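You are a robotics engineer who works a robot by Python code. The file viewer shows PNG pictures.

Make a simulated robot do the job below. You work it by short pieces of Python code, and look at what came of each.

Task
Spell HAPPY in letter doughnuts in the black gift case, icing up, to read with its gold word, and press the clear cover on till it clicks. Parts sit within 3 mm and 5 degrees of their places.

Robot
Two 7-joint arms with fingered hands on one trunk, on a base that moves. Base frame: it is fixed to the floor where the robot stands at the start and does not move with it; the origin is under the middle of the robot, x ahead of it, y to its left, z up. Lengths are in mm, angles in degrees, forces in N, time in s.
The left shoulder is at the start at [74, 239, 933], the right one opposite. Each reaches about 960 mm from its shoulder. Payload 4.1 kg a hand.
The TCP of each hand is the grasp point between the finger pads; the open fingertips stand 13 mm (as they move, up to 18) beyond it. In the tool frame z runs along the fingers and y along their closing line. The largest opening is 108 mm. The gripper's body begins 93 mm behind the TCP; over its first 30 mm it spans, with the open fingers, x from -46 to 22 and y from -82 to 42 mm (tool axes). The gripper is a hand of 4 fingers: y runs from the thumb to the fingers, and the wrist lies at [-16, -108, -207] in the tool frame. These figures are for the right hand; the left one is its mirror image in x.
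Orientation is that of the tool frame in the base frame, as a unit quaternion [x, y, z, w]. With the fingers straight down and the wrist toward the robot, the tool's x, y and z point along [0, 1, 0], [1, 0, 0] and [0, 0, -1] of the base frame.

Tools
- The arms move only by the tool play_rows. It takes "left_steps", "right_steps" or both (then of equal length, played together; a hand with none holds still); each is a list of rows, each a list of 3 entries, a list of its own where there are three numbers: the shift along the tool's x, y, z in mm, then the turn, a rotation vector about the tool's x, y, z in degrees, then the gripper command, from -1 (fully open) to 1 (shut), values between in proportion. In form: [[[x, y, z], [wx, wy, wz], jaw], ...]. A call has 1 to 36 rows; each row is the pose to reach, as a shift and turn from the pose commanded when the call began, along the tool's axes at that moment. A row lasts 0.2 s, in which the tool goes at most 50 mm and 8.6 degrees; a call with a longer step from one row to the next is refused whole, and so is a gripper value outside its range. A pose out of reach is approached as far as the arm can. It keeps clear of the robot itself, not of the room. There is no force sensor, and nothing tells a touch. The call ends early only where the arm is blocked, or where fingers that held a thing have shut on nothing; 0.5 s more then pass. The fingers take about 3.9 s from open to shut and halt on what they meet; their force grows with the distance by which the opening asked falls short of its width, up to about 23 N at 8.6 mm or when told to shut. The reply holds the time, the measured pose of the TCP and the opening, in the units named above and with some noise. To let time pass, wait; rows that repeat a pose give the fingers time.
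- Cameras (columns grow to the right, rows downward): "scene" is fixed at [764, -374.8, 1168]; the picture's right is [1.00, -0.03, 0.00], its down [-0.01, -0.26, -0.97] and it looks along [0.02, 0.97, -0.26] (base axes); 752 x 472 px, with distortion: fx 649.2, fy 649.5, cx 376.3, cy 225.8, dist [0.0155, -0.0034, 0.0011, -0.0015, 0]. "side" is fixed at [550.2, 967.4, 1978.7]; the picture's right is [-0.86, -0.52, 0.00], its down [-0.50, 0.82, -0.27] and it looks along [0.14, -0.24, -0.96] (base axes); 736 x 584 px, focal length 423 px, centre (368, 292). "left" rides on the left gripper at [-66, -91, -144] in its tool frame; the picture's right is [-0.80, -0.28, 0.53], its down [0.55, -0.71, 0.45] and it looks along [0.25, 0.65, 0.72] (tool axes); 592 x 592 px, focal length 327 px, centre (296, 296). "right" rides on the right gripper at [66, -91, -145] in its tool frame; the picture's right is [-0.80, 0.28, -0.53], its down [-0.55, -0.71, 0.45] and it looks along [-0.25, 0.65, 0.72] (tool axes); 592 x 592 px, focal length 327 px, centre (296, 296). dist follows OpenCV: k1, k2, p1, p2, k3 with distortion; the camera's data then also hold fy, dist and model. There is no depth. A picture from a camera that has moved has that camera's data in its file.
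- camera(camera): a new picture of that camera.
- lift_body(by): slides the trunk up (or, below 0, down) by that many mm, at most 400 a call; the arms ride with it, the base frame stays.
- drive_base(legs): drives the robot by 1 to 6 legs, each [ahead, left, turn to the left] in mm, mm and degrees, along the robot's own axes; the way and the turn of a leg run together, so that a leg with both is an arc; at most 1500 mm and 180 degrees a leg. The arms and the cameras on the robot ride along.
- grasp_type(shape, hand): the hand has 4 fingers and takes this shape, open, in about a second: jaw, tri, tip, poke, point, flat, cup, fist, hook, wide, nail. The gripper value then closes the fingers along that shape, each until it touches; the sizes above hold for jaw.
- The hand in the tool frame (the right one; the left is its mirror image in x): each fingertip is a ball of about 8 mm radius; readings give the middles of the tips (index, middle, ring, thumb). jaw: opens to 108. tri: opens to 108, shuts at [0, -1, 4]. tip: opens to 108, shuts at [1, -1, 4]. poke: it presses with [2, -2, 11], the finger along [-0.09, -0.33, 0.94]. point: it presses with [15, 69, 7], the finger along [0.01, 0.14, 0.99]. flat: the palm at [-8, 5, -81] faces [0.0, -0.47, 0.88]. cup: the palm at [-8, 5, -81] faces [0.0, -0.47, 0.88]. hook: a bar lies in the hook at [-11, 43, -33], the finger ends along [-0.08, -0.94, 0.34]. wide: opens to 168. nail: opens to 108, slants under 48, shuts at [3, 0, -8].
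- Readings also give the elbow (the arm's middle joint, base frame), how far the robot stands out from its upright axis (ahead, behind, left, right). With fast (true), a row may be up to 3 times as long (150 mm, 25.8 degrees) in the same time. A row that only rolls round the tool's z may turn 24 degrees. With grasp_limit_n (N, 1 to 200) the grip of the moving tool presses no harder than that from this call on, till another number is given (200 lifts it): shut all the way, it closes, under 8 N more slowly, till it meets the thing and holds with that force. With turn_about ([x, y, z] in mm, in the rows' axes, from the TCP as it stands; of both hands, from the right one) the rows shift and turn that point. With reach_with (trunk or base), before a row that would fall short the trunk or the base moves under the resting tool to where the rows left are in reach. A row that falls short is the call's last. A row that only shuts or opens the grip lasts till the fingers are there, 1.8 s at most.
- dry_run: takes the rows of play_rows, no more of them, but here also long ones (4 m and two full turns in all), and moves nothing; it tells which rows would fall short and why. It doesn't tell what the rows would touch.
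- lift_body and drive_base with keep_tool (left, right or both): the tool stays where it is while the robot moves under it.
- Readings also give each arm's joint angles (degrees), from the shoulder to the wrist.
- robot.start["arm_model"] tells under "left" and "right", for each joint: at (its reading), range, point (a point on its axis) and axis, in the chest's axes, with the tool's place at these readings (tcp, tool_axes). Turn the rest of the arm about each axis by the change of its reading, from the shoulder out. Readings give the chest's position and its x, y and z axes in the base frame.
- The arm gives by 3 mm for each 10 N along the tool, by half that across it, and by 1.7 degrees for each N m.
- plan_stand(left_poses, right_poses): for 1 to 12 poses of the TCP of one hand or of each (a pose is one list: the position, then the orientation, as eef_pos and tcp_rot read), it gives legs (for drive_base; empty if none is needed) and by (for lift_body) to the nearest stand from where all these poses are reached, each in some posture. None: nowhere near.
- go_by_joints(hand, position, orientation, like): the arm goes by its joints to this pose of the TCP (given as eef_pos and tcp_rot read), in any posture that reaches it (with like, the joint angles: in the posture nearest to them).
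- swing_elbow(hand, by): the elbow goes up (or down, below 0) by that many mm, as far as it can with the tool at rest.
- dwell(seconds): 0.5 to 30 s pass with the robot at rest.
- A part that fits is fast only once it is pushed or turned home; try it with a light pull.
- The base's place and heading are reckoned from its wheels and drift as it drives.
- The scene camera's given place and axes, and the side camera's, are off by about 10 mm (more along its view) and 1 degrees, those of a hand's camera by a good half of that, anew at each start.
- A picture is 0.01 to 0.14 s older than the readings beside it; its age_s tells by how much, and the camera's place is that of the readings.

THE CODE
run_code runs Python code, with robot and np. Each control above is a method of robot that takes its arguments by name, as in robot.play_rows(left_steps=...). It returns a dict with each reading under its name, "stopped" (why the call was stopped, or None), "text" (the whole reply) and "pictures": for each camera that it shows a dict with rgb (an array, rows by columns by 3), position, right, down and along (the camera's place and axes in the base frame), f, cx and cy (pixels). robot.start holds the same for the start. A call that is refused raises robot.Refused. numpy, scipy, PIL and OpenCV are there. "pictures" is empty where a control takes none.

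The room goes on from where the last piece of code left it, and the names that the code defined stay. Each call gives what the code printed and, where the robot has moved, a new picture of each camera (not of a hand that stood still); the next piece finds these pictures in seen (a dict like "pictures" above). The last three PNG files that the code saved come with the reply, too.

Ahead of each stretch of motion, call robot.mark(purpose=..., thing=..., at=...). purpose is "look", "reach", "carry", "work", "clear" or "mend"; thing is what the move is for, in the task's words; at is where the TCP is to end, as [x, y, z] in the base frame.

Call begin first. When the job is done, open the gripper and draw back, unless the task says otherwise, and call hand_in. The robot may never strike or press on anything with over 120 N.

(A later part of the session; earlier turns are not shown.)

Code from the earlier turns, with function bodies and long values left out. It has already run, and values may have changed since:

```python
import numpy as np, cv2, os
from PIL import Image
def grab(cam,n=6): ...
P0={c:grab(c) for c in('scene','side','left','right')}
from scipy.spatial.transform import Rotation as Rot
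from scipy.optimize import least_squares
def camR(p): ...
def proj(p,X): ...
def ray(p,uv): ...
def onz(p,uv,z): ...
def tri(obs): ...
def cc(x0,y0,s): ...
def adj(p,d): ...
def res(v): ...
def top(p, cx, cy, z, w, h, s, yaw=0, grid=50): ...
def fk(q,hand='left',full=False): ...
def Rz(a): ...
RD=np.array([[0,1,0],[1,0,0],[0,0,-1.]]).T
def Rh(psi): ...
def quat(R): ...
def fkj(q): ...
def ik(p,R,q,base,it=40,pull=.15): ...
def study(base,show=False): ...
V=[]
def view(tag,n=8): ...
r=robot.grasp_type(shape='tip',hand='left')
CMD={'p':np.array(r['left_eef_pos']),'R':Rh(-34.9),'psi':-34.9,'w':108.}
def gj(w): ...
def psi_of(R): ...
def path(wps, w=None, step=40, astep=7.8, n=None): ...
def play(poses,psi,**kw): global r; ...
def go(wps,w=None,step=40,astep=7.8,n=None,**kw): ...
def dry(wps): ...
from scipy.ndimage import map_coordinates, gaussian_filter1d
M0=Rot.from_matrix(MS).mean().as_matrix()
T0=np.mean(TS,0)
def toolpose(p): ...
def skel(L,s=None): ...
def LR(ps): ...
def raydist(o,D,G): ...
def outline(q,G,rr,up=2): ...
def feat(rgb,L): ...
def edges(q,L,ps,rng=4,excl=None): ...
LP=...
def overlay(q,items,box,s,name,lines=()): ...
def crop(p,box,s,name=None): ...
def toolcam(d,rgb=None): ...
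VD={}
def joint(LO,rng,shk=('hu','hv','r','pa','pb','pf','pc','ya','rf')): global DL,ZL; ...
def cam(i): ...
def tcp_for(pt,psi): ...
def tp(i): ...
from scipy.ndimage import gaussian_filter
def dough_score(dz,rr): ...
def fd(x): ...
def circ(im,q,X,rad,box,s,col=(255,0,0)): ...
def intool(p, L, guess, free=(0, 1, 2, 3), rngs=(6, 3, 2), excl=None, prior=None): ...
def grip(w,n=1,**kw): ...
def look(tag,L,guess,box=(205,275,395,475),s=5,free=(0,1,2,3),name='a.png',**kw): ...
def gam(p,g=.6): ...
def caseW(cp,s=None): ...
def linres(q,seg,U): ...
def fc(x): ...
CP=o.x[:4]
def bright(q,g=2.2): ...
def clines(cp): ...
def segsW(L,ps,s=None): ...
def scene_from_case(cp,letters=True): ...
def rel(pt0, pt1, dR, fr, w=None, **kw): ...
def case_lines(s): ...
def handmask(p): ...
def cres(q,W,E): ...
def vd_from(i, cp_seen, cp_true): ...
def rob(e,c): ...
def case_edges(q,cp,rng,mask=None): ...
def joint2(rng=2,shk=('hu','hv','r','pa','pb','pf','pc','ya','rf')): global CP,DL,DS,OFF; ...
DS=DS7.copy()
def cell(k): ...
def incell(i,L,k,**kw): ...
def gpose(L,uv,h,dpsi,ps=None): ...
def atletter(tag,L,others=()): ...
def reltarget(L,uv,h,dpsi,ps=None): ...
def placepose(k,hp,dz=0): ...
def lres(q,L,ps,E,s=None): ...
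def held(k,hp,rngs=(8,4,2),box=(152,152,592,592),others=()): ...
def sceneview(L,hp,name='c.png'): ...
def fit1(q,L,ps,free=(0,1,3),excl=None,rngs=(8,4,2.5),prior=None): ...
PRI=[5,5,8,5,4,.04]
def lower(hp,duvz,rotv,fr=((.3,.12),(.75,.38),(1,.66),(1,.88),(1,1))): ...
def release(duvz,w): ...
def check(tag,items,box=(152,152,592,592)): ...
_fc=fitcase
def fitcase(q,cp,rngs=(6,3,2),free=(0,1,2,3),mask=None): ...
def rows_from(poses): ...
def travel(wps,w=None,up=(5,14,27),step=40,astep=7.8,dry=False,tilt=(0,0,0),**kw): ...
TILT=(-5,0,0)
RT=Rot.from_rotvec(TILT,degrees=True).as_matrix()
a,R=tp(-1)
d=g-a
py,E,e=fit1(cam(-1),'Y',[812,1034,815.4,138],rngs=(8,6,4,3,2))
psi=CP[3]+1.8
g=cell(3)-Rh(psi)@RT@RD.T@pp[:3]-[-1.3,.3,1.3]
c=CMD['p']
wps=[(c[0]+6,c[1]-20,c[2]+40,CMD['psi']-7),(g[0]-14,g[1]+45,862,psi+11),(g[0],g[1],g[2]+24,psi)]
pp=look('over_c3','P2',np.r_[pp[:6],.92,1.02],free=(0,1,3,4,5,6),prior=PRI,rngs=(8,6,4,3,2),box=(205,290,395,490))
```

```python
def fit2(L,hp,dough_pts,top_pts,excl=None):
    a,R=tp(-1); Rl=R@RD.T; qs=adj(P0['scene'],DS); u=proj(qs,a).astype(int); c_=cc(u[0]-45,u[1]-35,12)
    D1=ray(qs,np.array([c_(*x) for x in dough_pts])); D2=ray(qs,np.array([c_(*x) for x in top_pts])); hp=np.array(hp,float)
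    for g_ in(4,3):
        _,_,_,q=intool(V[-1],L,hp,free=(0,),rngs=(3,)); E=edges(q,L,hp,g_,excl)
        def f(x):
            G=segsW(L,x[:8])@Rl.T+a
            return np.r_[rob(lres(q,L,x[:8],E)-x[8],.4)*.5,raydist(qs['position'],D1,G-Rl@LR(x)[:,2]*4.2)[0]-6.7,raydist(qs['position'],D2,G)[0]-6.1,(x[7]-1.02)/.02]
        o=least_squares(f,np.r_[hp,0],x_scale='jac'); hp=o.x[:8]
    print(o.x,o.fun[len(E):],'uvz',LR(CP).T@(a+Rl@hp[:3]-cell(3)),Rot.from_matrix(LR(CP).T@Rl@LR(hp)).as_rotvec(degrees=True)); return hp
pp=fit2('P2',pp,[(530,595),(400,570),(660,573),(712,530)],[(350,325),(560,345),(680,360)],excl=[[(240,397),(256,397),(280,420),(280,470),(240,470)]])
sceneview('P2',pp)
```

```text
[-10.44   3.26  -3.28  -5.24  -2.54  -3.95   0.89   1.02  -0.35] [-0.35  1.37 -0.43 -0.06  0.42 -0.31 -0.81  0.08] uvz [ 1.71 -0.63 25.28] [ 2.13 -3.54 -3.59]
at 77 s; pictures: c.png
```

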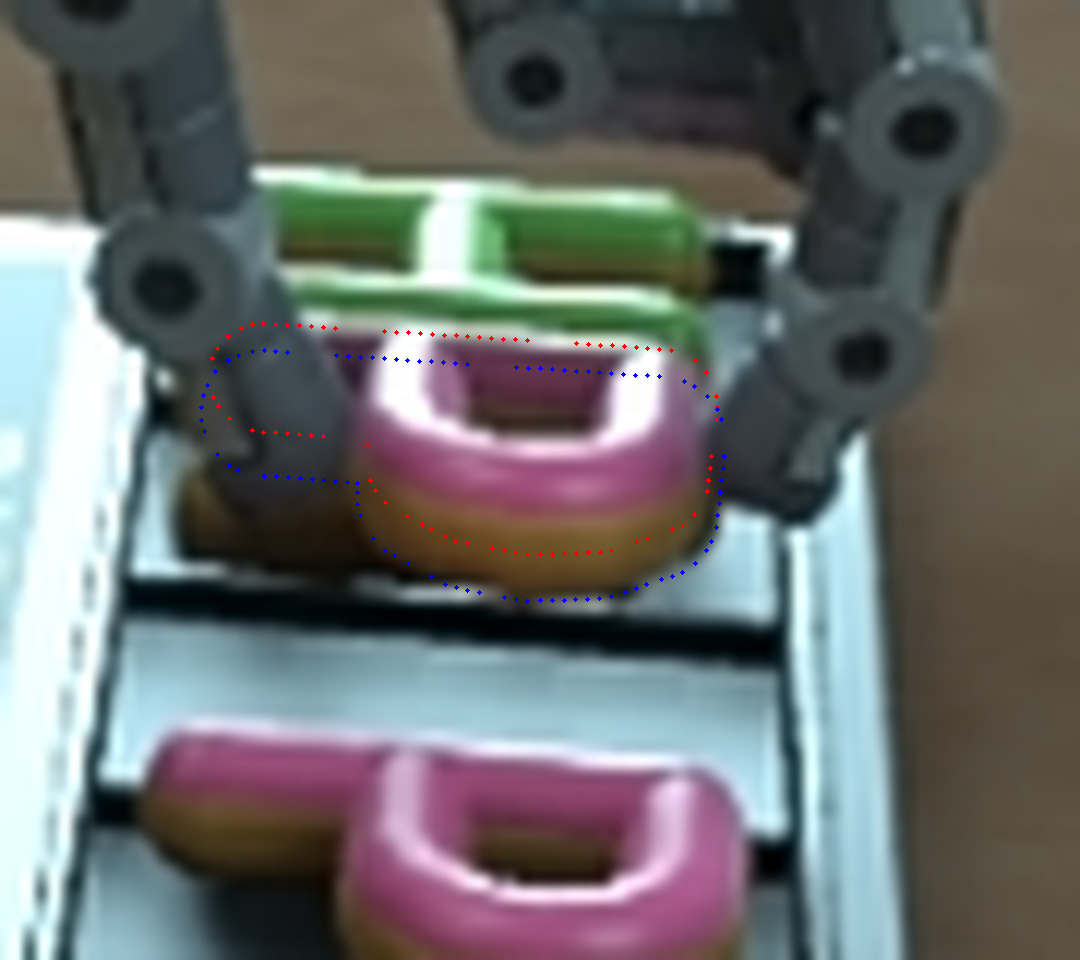

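```python
_,_,_,q=intool(V[-1],'P2',pp,free=(0,),rngs=(3,))
ch=cc(205,290,5); Df=ray(q,np.array([ch(345,903),ch(380,912),ch(412,900),ch(432,878),ch(645,385),ch(640,470),ch(605,550)]))
a,R=tp(-1); Rl=R@RD.T; qs=adj(P0['scene'],DS); u=proj(qs,a).astype(int); c_=cc(u[0]-45,u[1]-35,12)
D1=ray(qs,np.array([c_(*x) for x in[(530,595),(660,573),(712,530),(178,410)]])); D2=ray(qs,np.array([c_(*x) for x in[(350,325),(560,345),(680,360)]]))
E=edges(q,'P2',pp,4,[[(240,397),(256,397),(280,420),(280,470),(240,470)]])
def f(x):
    G0=segsW('P2',x[:8]);G=G0@Rl.T+a
    return np.r_[rob(lres(q,'P2',x[:8],E)-x[8],.4)*.3,2*(raydist(q['position'],Df,G0-LR(x)[:,2]*4.2)[0]-6.8),raydist(qs['position'],D1,G-Rl@LR(x)[:,2]*4.2)[0]-6.7,raydist(qs['position'],D2,G)[0]-6.1,(x[7]-1.02)/.02]
o=least_squares(f,np.r_[pp,0],x_scale='jac'); pp=o.x[:8]
print(o.x,o.fun[len(E):],'uvz',LR(CP).T@(a+Rl@pp[:3]-cell(3)),Rot.from_matrix(LR(CP).T@Rl@LR(pp)).as_rotvec(degrees=True))
overlay(q,[('P2',pp,None)],(205,290,395,490),5,'a.png');
```

```text
[-11.38   2.32  -2.22  -4.04  -4.75  -4.91   0.92   1.02  -0.59] [-0.13  0.06 -0.06 -0.24 -0.01 -0.22  0.8   0.19 -0.34 -0.03  0.47 -0.15 -0.24 -0.37 -0.02] uvz [ 2.68 -1.62 26.25] [-0.06 -4.53 -2.42]
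at 77 s; pictures: a.png
```

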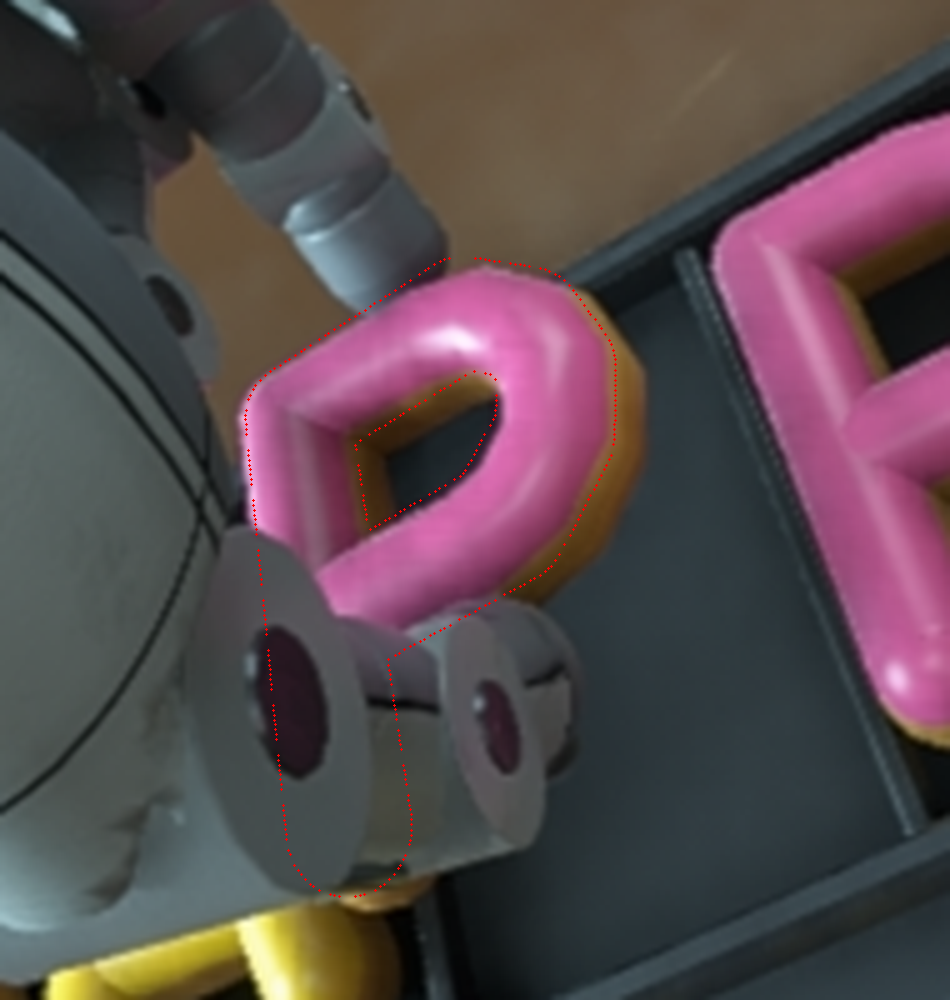

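```python
lower(pp,[-1.9,1.9,-23.2],[0,2,1.2])
p=view('in_c3'); p['cmd']=dict(CMD)
uvz,rot=held(3,pp,others=[('H',1),('A',2),('P',3),('P',4)]); sceneview('P2',pp)
overlay(dict(q,rgb=p['rgb']),[('P2',pp,None)],(205,290,395,490),5,'a.png');
```

```text
rows 5 stopped None pos [951.9, 420.9, 820.1] err [-2.71  0.04  0.15] [-0.08  0.21 -0.28] w 39.4 
 tips [[-1.5, 24.6, 3.4], [8.8, -4.0, -56.2], [27.3, -7.0, -64.2], [1.1, -27.8, 1.9]] q [13.7, 36.8, -17.6, 88.1, 7.1, -61.7, 49.5] chest [149.9, 399.9, 1302.3]
case [1.24 0.08 0.93 0.02] 83 0.25 off [-3.91 -0.35  1.22] uvz [-0.15 -1.21  2.77] rot [-0.03 -2.76 -1.52]
tips in cell [array([ 2.02, 34.88, 15.75]), array([  1.81, -17.52,  12.85])]
at 78 s; pictures: scene, left, side, b.png, c.png, a.png
```

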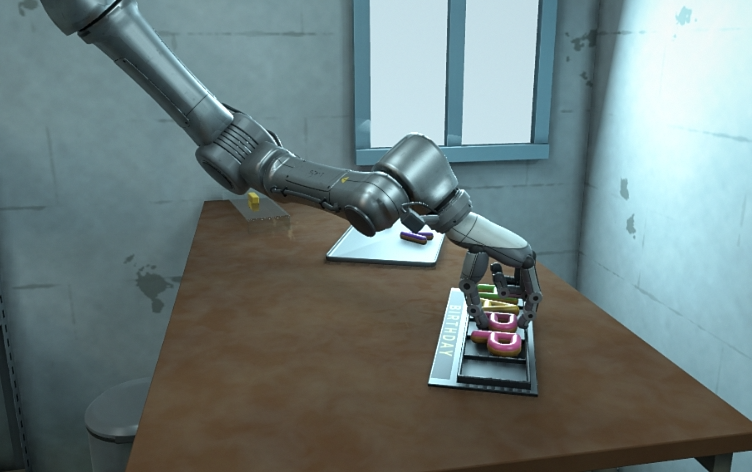

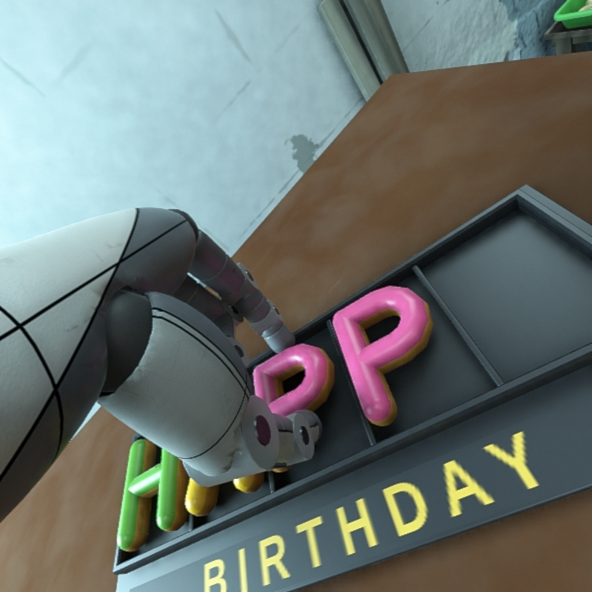

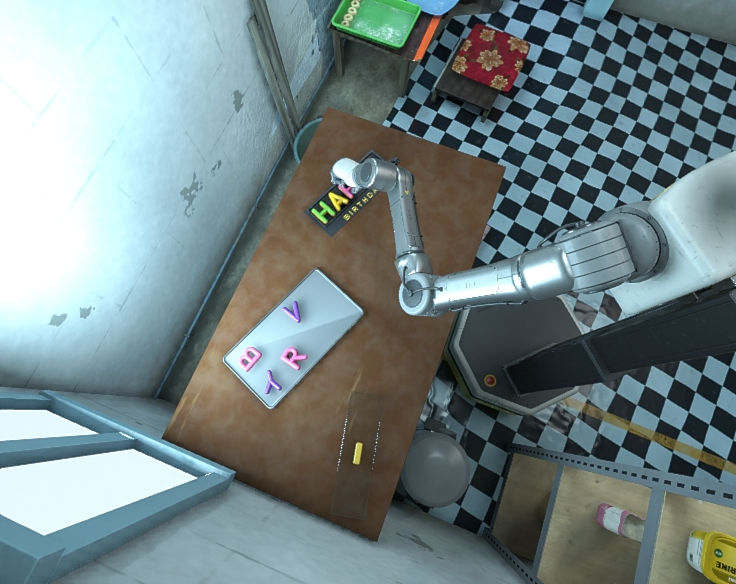

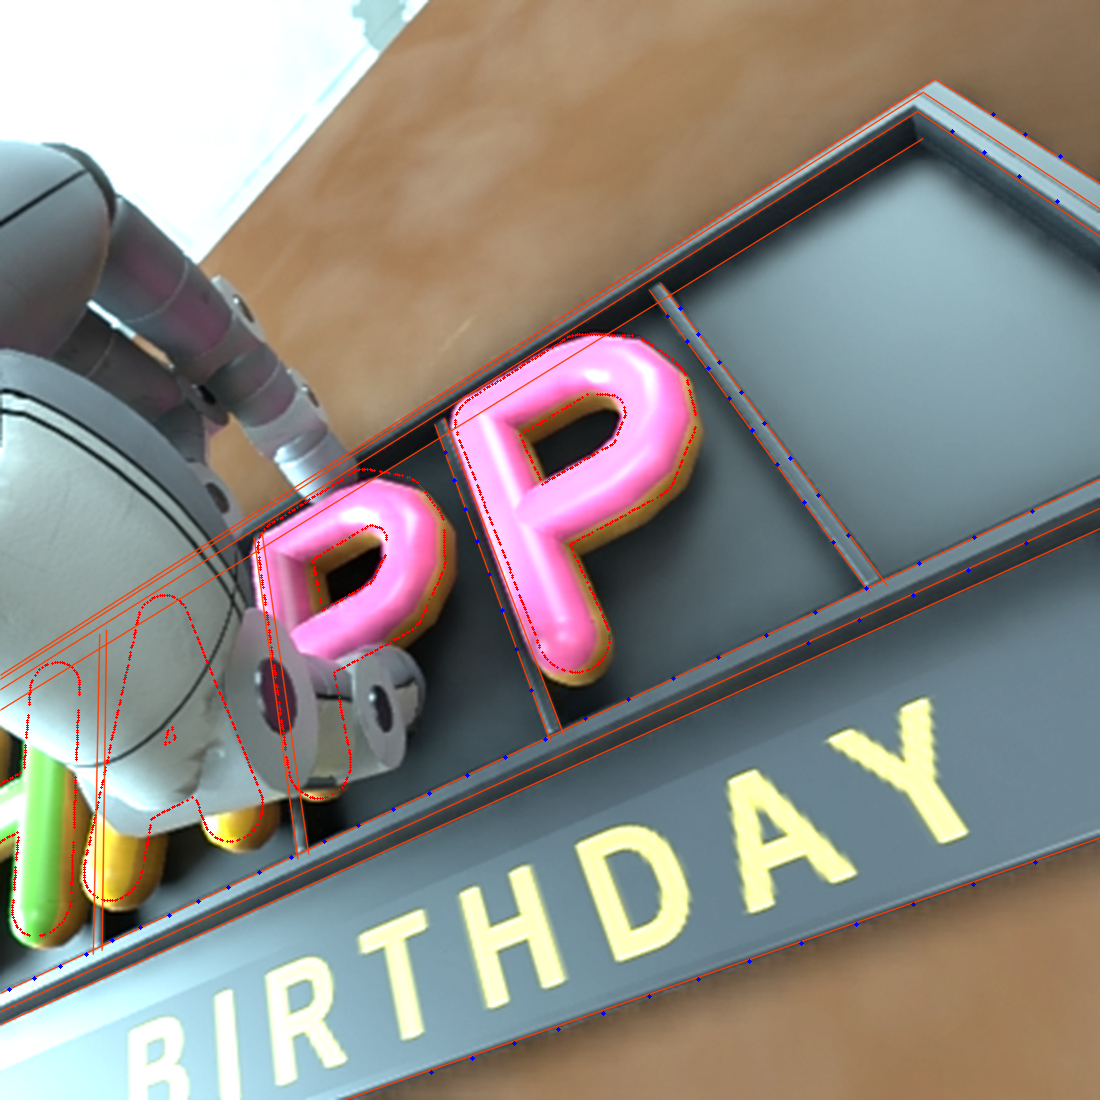

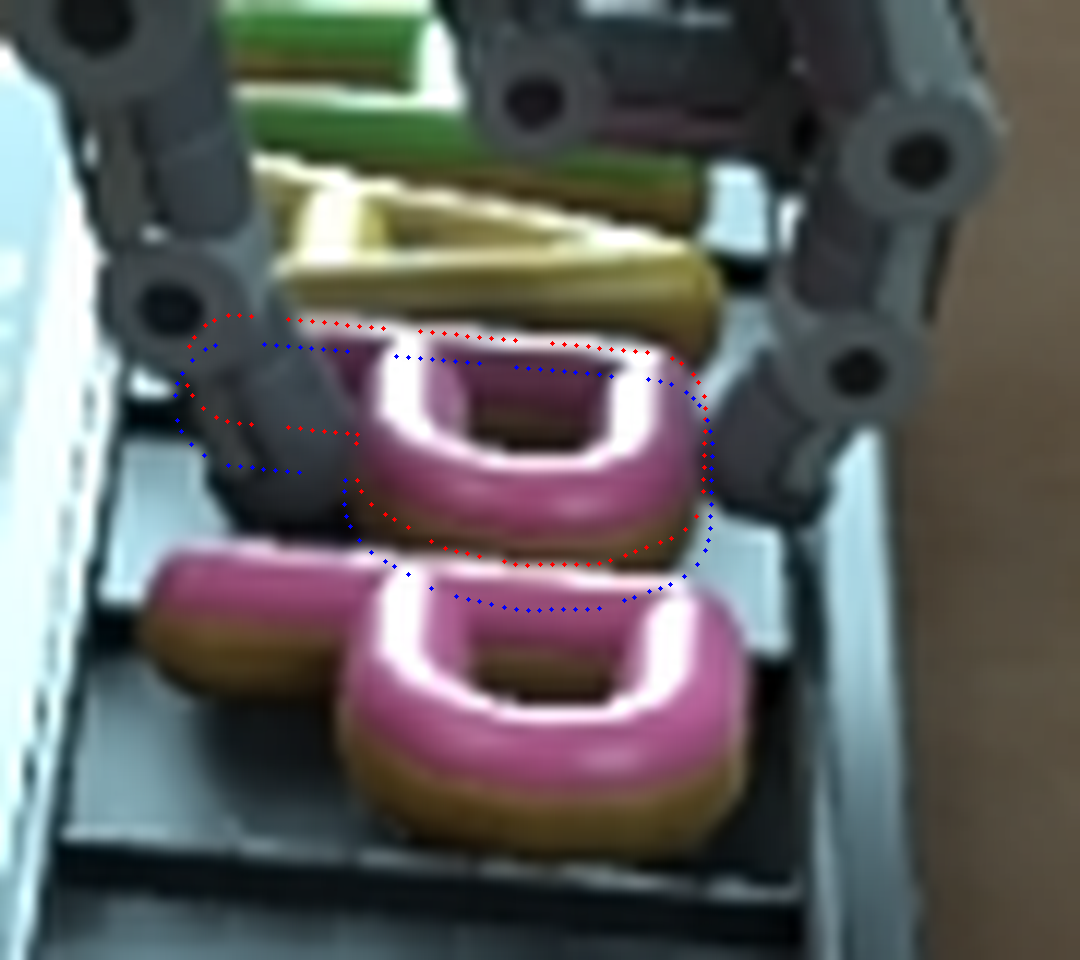

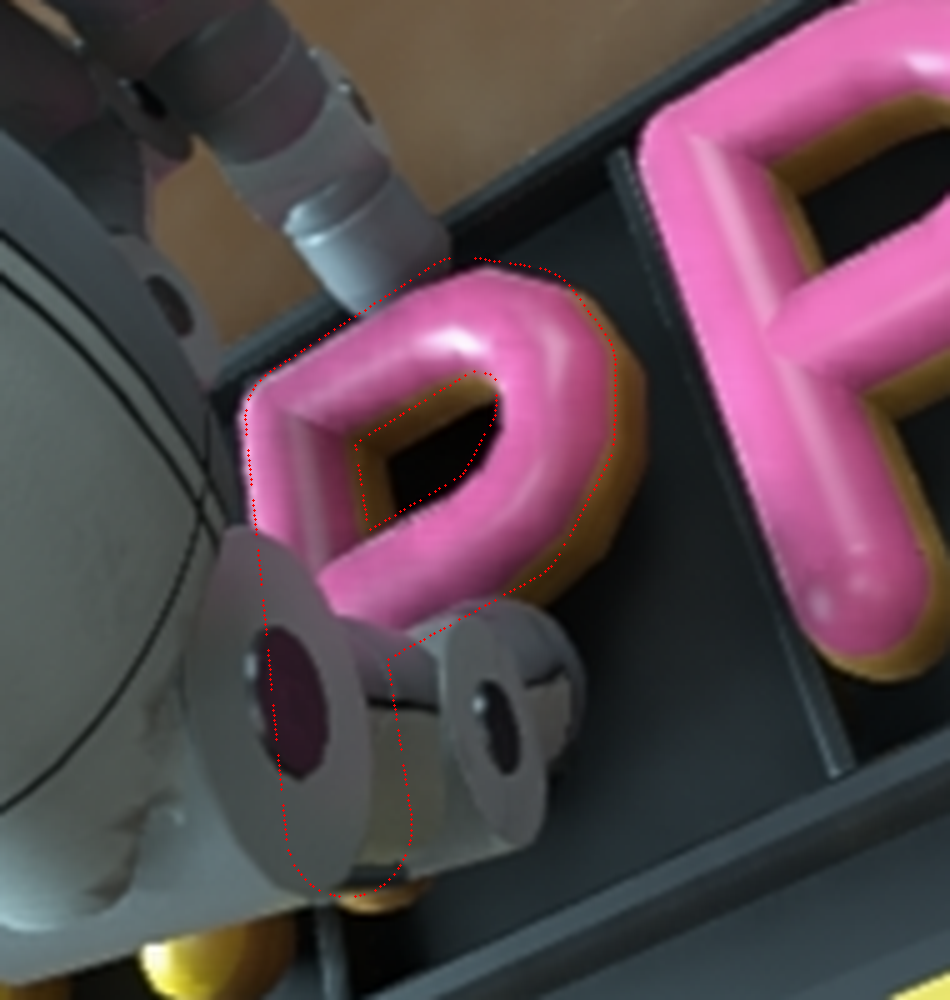

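```python
release([.5,.8,0],49)
check('rel_P2',[('H',1),('P',4),('P',3)],box=(112,152,552,592))
crop(grab('scene',6),(445,275,555,375),10,'c.png')
```

```text
rows 2 stopped None pos [953.6, 419.5, 821.1] err [-1.69 -0.7   1.15] [-0.08  0.21 -0.28] w 47.1 
 tips [[-0.8, 29.1, 4.5], [8.8, -4.0, -56.2], [27.3, -7.0, -64.2], [3.0, -30.7, 2.7]] q [13.9, 36.8, -17.6, 87.7, 7.2, -61.6, 49.4] chest [150.0, 400.0, 1302.3]
case [ 0.88 -1.51  0.34  0.62] 66 0.07 | H uvz [-1.15  5.21  0.  ] yaw -0.82 226 0.22
case [ 0. -0. -0. -0.] 66 0.07 | P uvz [-1.26  6.81  0.  ] yaw -1.37 385 0.26
case [ 0. -0. -0. -0.] 66 0.07 | P uvz [-1.75  1.64  0.  ] yaw -4.5 260 0.23
tips in case [array([ 0.89, 39.72, 14.  ]), array([ -0.82, -20.12,  10.86])]
at 80 s; pictures: scene, left, side, b.png, c.png
```

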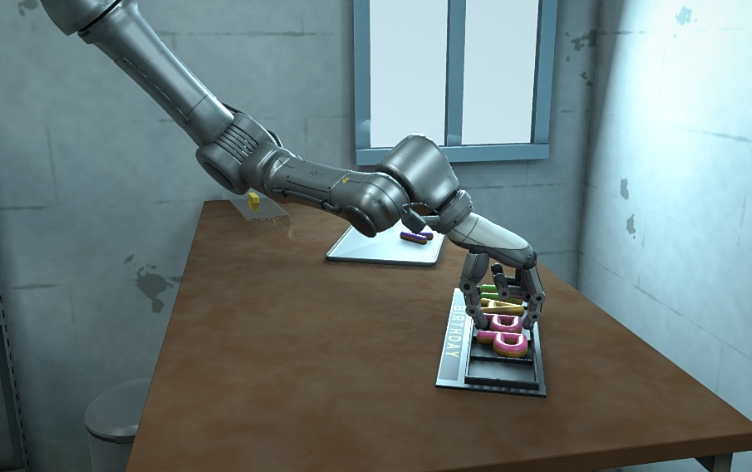

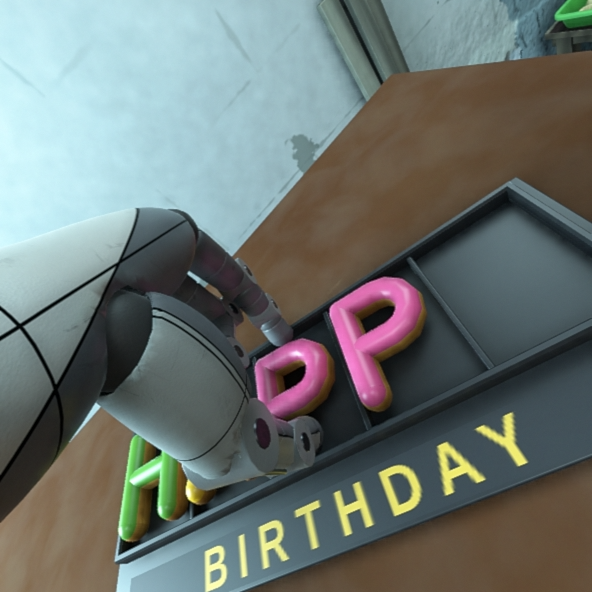

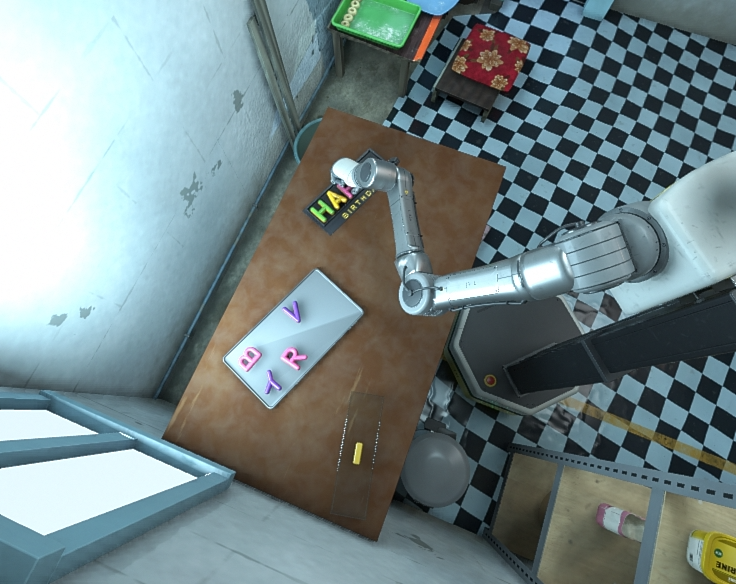

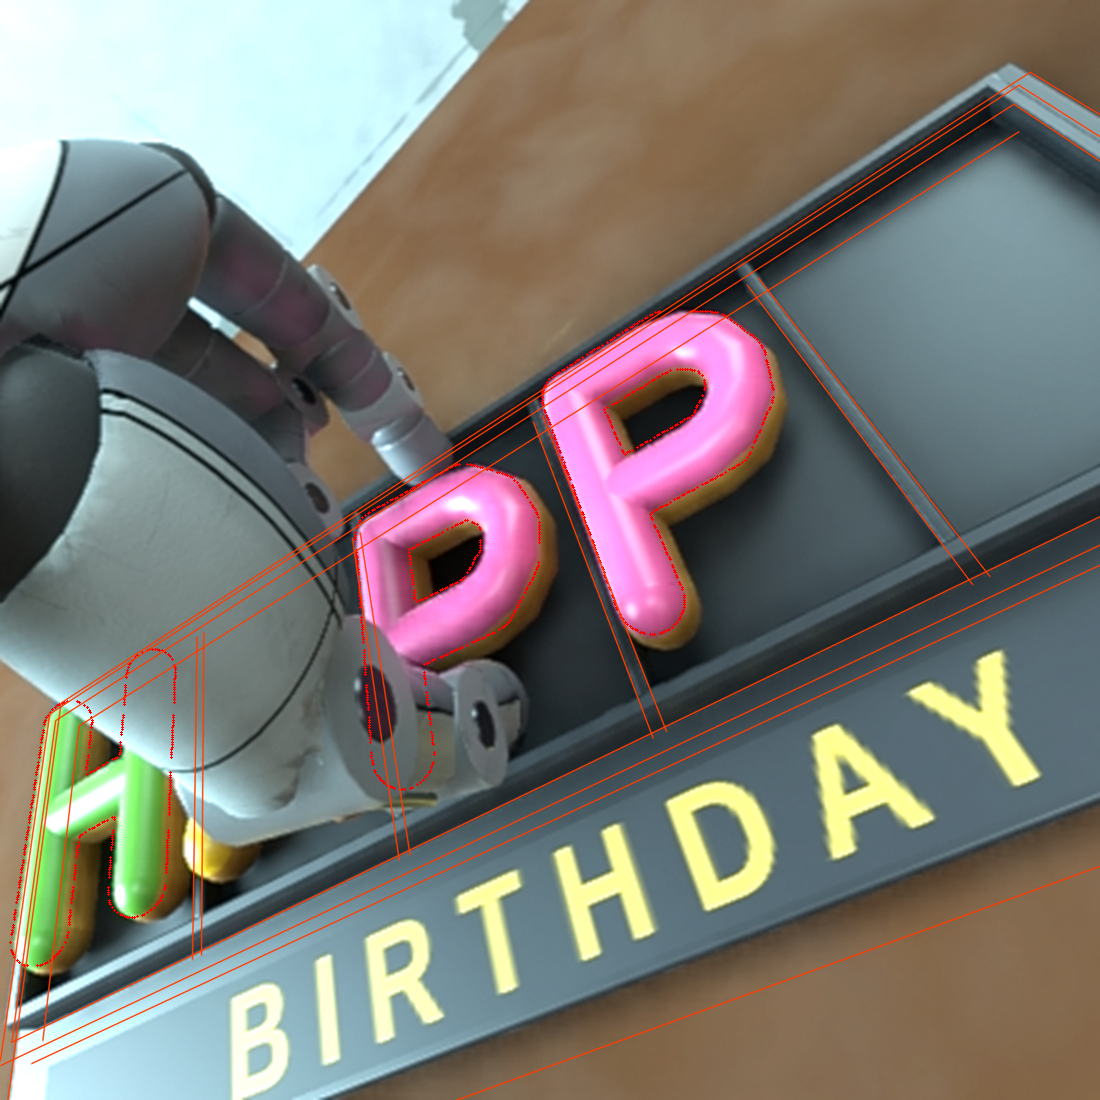

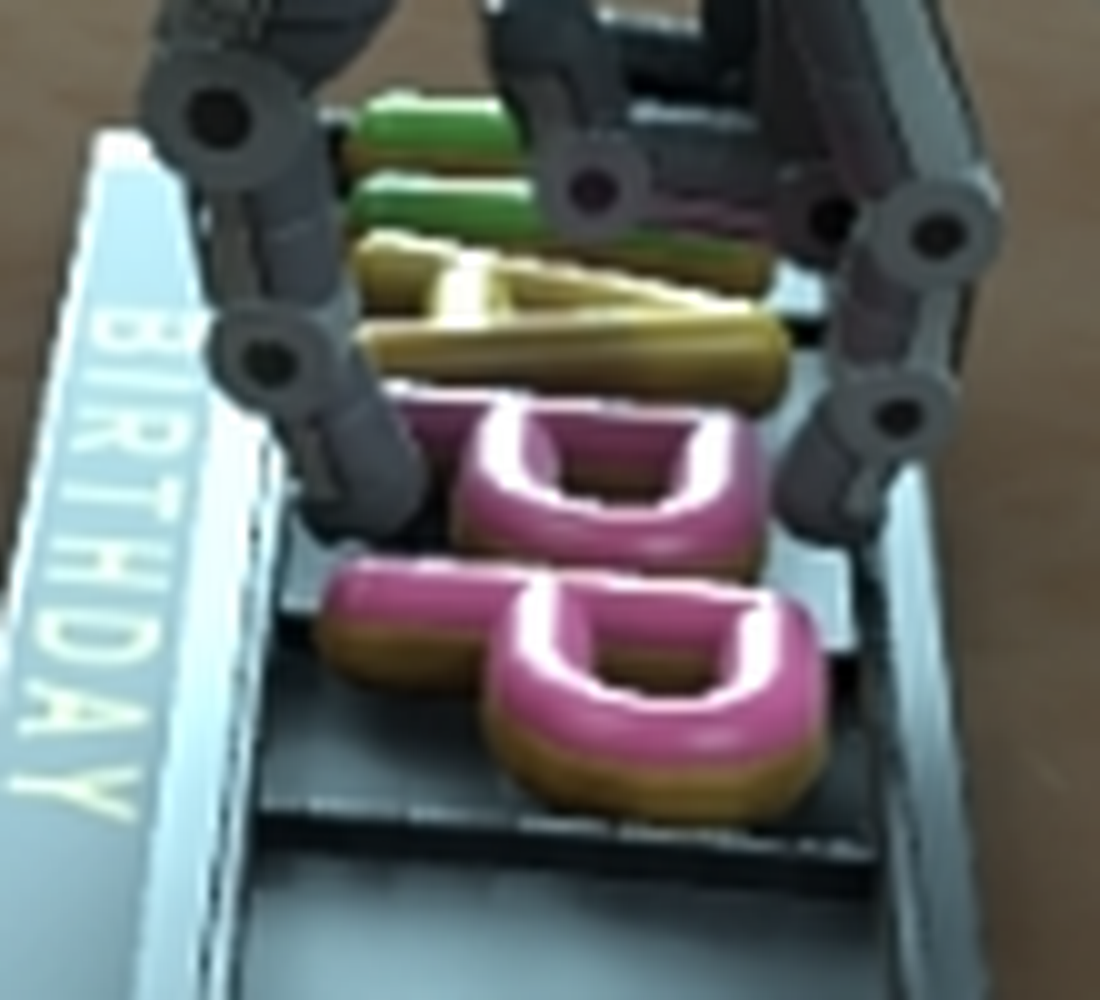

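```python
CP_old=CP.copy()
def setpose(i,a,R):
    i=i%len(V); R0=camR(V[i]); VD[i]=np.r_[R0.T@(a+R@T0-V[i]['position']),Rot.from_matrix(R0.T@R@M0).as_rotvec(degrees=True)]
a,R=tp(25); setpose(26,a+LR(CP)@[.5,.8,0],R)
c=CP.copy(); c[:3]+=LR(CP)@[0,7,0]; c[3]+=1.2
cp,E,e=fitcase(cam(26),c); print(cp,LR(CP).T@(cp[:3]-CP[:3]),cp[3]-CP[3],len(E),e)
CP=np.r_[cp[:2],CP_old[2],cp[3]]
EX=[[(236,397),(256,397),(280,420),(300,418),(330,440),(300,480),(236,480)]]
its=[(L,incell(26,L,k,rngs=(6,4,3)),None) for L,k in(('H',1),('P',4))]
g0=np.r_[cell(3)+LR(CP)@[-1,-4.5,0],CP[3]-3]
p3,E,e=fit1(cam(26),'P',g0,excl=EX,rngs=(6,4,3,2)); print(LR(CP).T@(p3[:3]-cell(3)),p3[3]-CP[3],e)
p3b,E,e=fit1(cam(26),'P',np.r_[g0,0,0],free=range(6),excl=EX,rngs=(6,4,3,2)); print(LR(CP).T@(p3b[:3]-cell(3)),p3b[3]-CP[3],p3b[4:],e)
a,R=tp(26); print([LR(CP).T@(a+R@r['left_fingertips'][t]-cell(3))+[0,0,11.2] for t in(0,3)],a-CMD['p'])
overlay(bright(cam(26),1.5),its+[('P',p3,None)],(112,152,552,592),2.5,'b.png',clines(CP))
overlay(bright(cam(26),1.5),[('P',p3,E)],(215,295,385,505),5,'a.png',clines(CP))
qs=adj(grab('scene',6),DS); overlay(qs,its+[('P',p3,None)],(445,295,555,405),10,'c.png',clines(CP));
```

```text
[947.85 421.78 805.22 -12.14] [1.11 6.98 1.14] 0.3420715878905778 99 0.5741689845560051
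case [ 0.   -0.    1.13 -0.  ] 99 0.58 | H uvz [-1.03 -1.83  0.  ] yaw -0.8 212 0.19
case [-0.    0.    0.01  0.  ] 99 0.58 | P uvz [-1.32  0.49  0.  ] yaw -1.2 385 0.25
[-0.94 -4.88  0.  ] -1.0802231635338213 0.1596575233700772
[ 0.14 -6.85  3.14] -2.604439217248789 [-1.5  -0.99] 0.1349930717537382
[array([ 0.67, 33.24, 13.92]), array([ -0.76, -26.6 ,  10.73])] [-3.9  -0.35  0.08]
at 80 s; pictures: b.png, a.png, c.png
```

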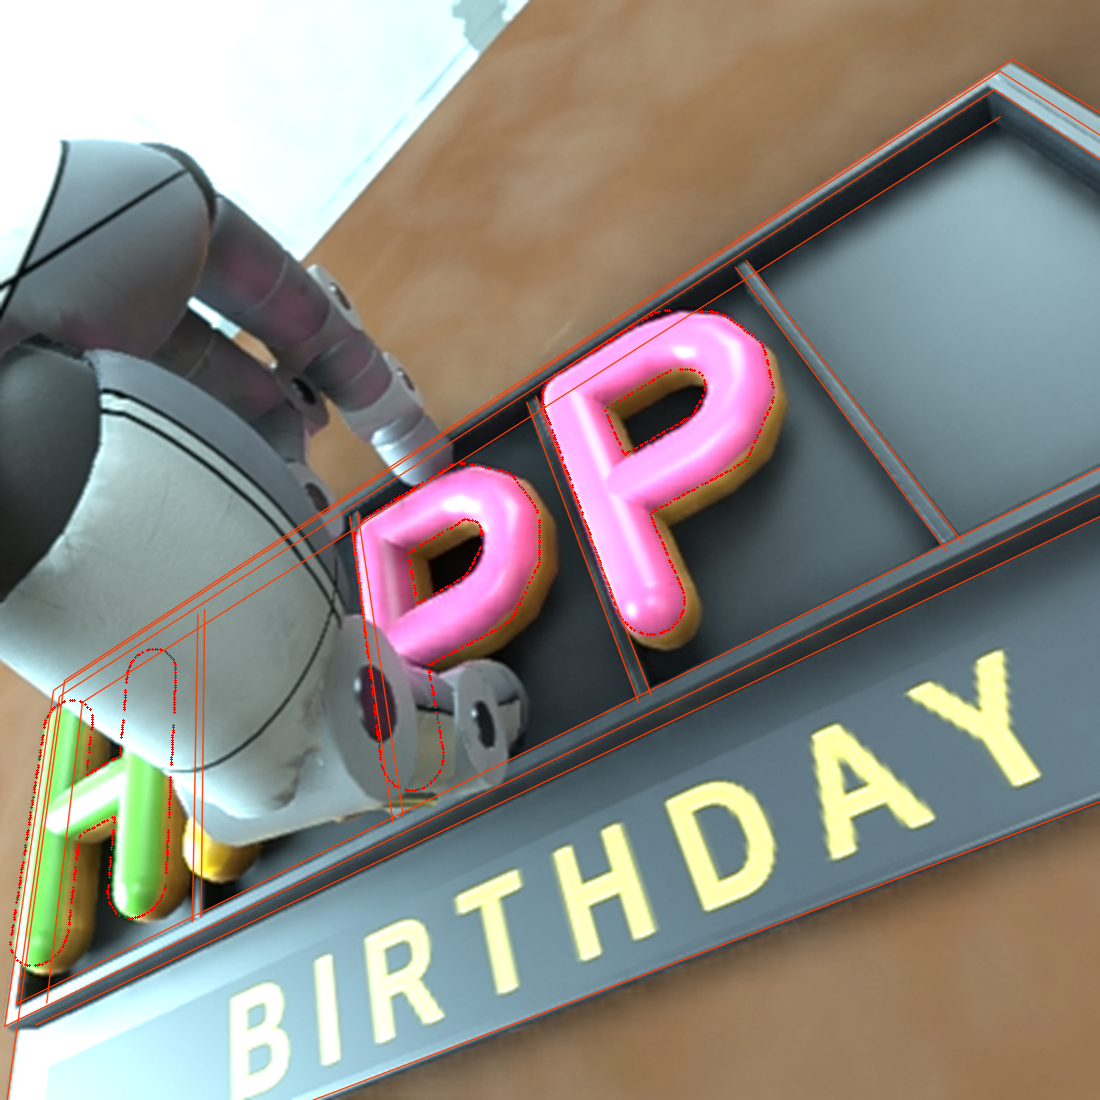

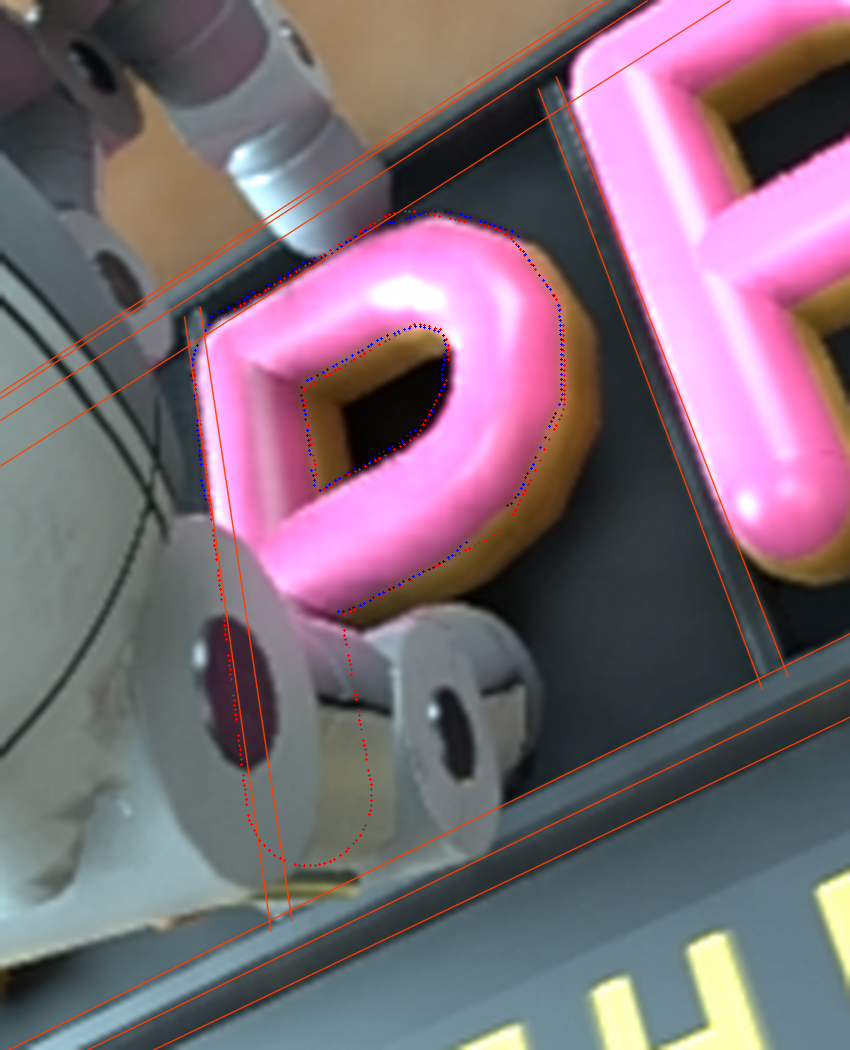

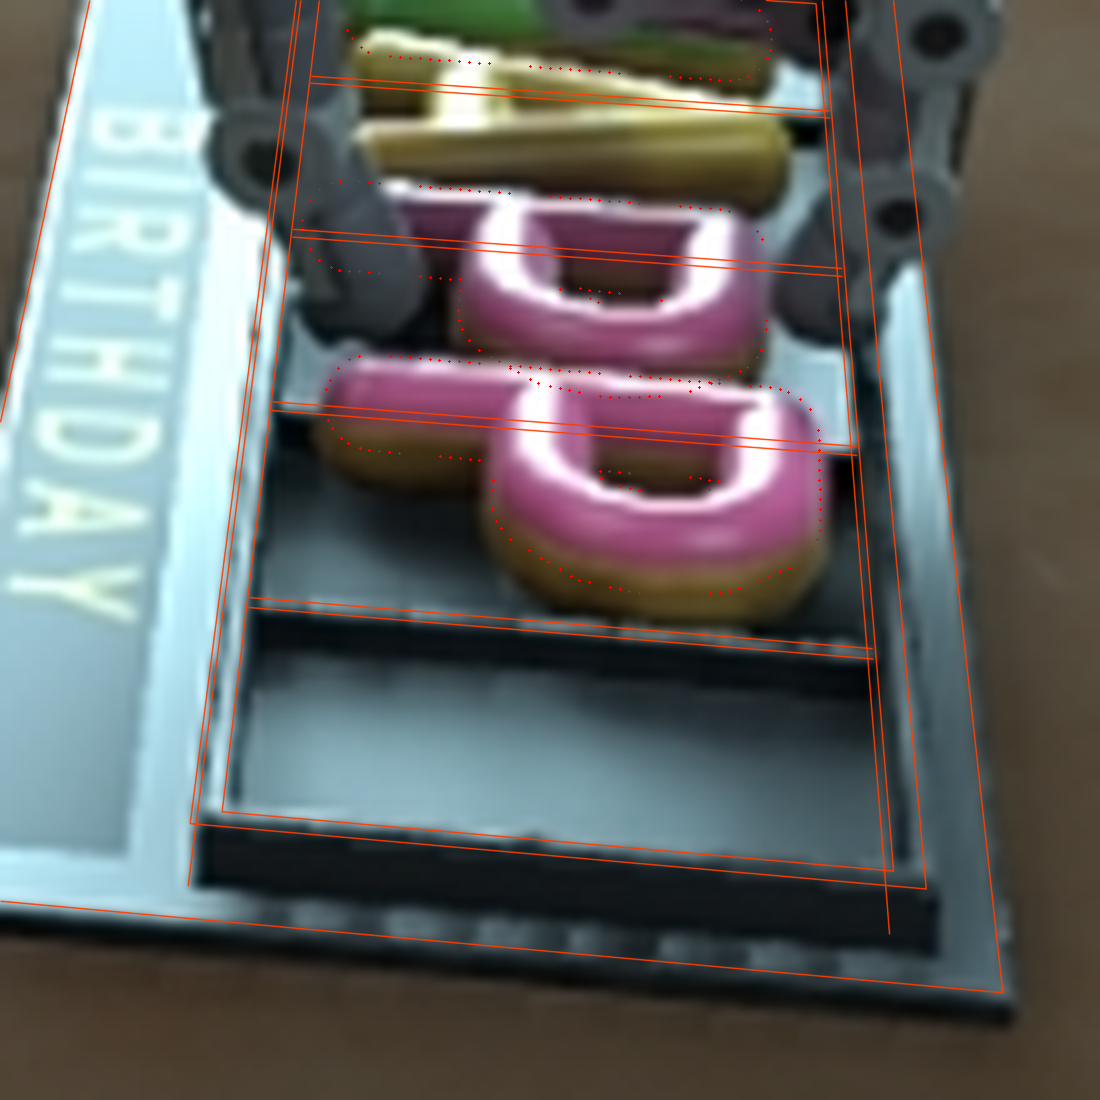

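```python
def goldimg(q):
    R,G,B=[q['rgb'][...,i].astype(np.float32) for i in range(3)]; return (R+G)/2-B
GU,GV=np.meshgrid(np.arange(-100,100,.25),np.arange(-71,-45,.25))
GP=np.stack([GU,GV,np.zeros_like(GU)],-1)
def goldrect(q,cp,mask=None,G=None,P=GP):
    X=P@LR(cp).T+cp[:3]; U=proj(q,X); G=goldimg(q) if G is None else G
    g=map_coordinates(G,[U[...,1]-.5,U[...,0]-.5],order=1,mode='nearest')
    if mask is None: return g
    return g,(map_coordinates(mask.astype(float),[U[...,1]-.5,U[...,0]-.5],order=0,cval=1)<.5)&((X-q['position'])@q['along']>20)
def nrm(g,m):
    lo=np.percentile(g[m],25);hi=np.percentile(g[m],97); return np.clip((g-lo)/(hi-lo),0,1)
ims=[];acc=0;wt=0
for i in(7,14,16,24,25):
    g,m=goldrect(cam(i),CP_old,handmask(V[i])); g=nrm(g,m); ims.append((g*m)[::-1]); acc=acc+g*m; wt=wt+m
GT=acc/np.maximum(wt,1); ims.append(GT[::-1])
Image.fromarray((np.vstack(ims)*255).astype(np.uint8)).save('a.png')
def fitcase(q,cp,rngs=None,free=None,mask=None,use=None):
    cp=np.array(cp,float); mask=handmask(q) if mask is None else mask; G=goldimg(q); c_=cp.copy()
    for sg in(10,4,1.5):
        g,m=goldrect(q,cp,mask,G); m=cv2.erode(m.astype(np.uint8),np.ones((13,13)))>0; lo=np.percentile(g[m],25);hi=np.percentile(g[m],97); T=gaussian_filter(GT,sg)
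        fg=lambda x:((gaussian_filter(np.clip((goldrect(q,x,None,G)-lo)/(hi-lo),0,1),sg)-T)*m)[::3,::3].ravel()
        cp=least_squares(lambda x:np.r_[fg(x),(x-c_)*[.02,.02,.3,.1]],cp,x_scale=[1,1,1,.5],diff_step=None,max_nfev=15).x
    for g_ in(3,2):
        E=case_edges(q,cp,g_,mask)
        if use: E=[e for e in E if use(e[0])]
        o=least_squares(lambda x:np.r_[fg(x)*.7,rob(cres(q,caseW(x),E),.5),(x-c_)*.05],cp,max_nfev=12); cp=o.x
    return cp,E,np.median(abs(cres(q,caseW(cp),E)))
for i in(14,16,19,21,24,25):
    cp,E,e=fitcase(cam(i),CP_old); print(i,LR(CP).T@(cp[:3]-CP_old[:3]),round(cp[3]-CP_old[3],2),len(E),round(e,2)); vd_from(i,cp,CP_old)
a,R=tp(25); setpose(26,a+LR(CP)@[.5,.8,0],R)
cp,E,e=fitcase(cam(26),CP); print(cp,LR(CP).T@(cp[:3]-CP_old[:3]),cp[3]-CP_old[3],len(E),e)
CP=np.r_[cp[:2],CP_old[2],cp[3]]
its=[(L,incell(26,L,k,rngs=(6,4,3)),None) for L,k in(('H',1),('P',4))]
p3,E,e=fit1(cam(26),'P',p3,excl=EX,rngs=(6,4,3,2)); print(LR(CP).T@(p3[:3]-cell(3)),p3[3]-CP[3],e)
a,R=tp(26); print([LR(CP).T@(a+R@r['left_fingertips'][t]-cell(3))+[0,0,11.2] for t in(0,3)],a-CMD['p'])
overlay(bright(cam(26),1.5),its+[('P',p3,None)],(112,152,592,592),2.4,'b.png',clines(CP))
overlay(qs,its+[('P',p3,None)],(425,280,555,405),8,'c.png',clines(CP));
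```

```text
14 [0.05 0.04 0.38] 0.0 132 0.29
16 [0.07 0.03 0.45] 0.01 116 0.23
19 [-0.09  0.05  0.06] -0.07 90 0.18
21 [ 1.77  0.03 -0.52] -0.09 84 0.23
24 [-0.11 -0.01 -0.14] -0.12 88 0.34
25 [-0.08 -0.1   0.39] -0.02 84 0.33
[947.74 421.9  804.68 -11.9 ] [1.05 6.84 0.6 ] 0.5811629050692311 89 0.38743464862758503
case [ 0.   -0.    0.59  0.  ] 89 0.39 | H uvz [-1.07 -1.1   0.  ] yaw -1.03 214 0.17
case [-0.  0.  0.  0.] 89 0.39 | P uvz [-1.14  0.64  0.  ] yaw -1.41 390 0.26
[-0.85 -4.51  0.  ] -1.2579924002374714 0.17474439408777281
[array([ 0.97, 33.47, 14.08]), array([ -0.69, -26.37,  10.88])] [-3.82 -0.45  0.24]
at 80 s; pictures: a.png, b.png, c.png
```

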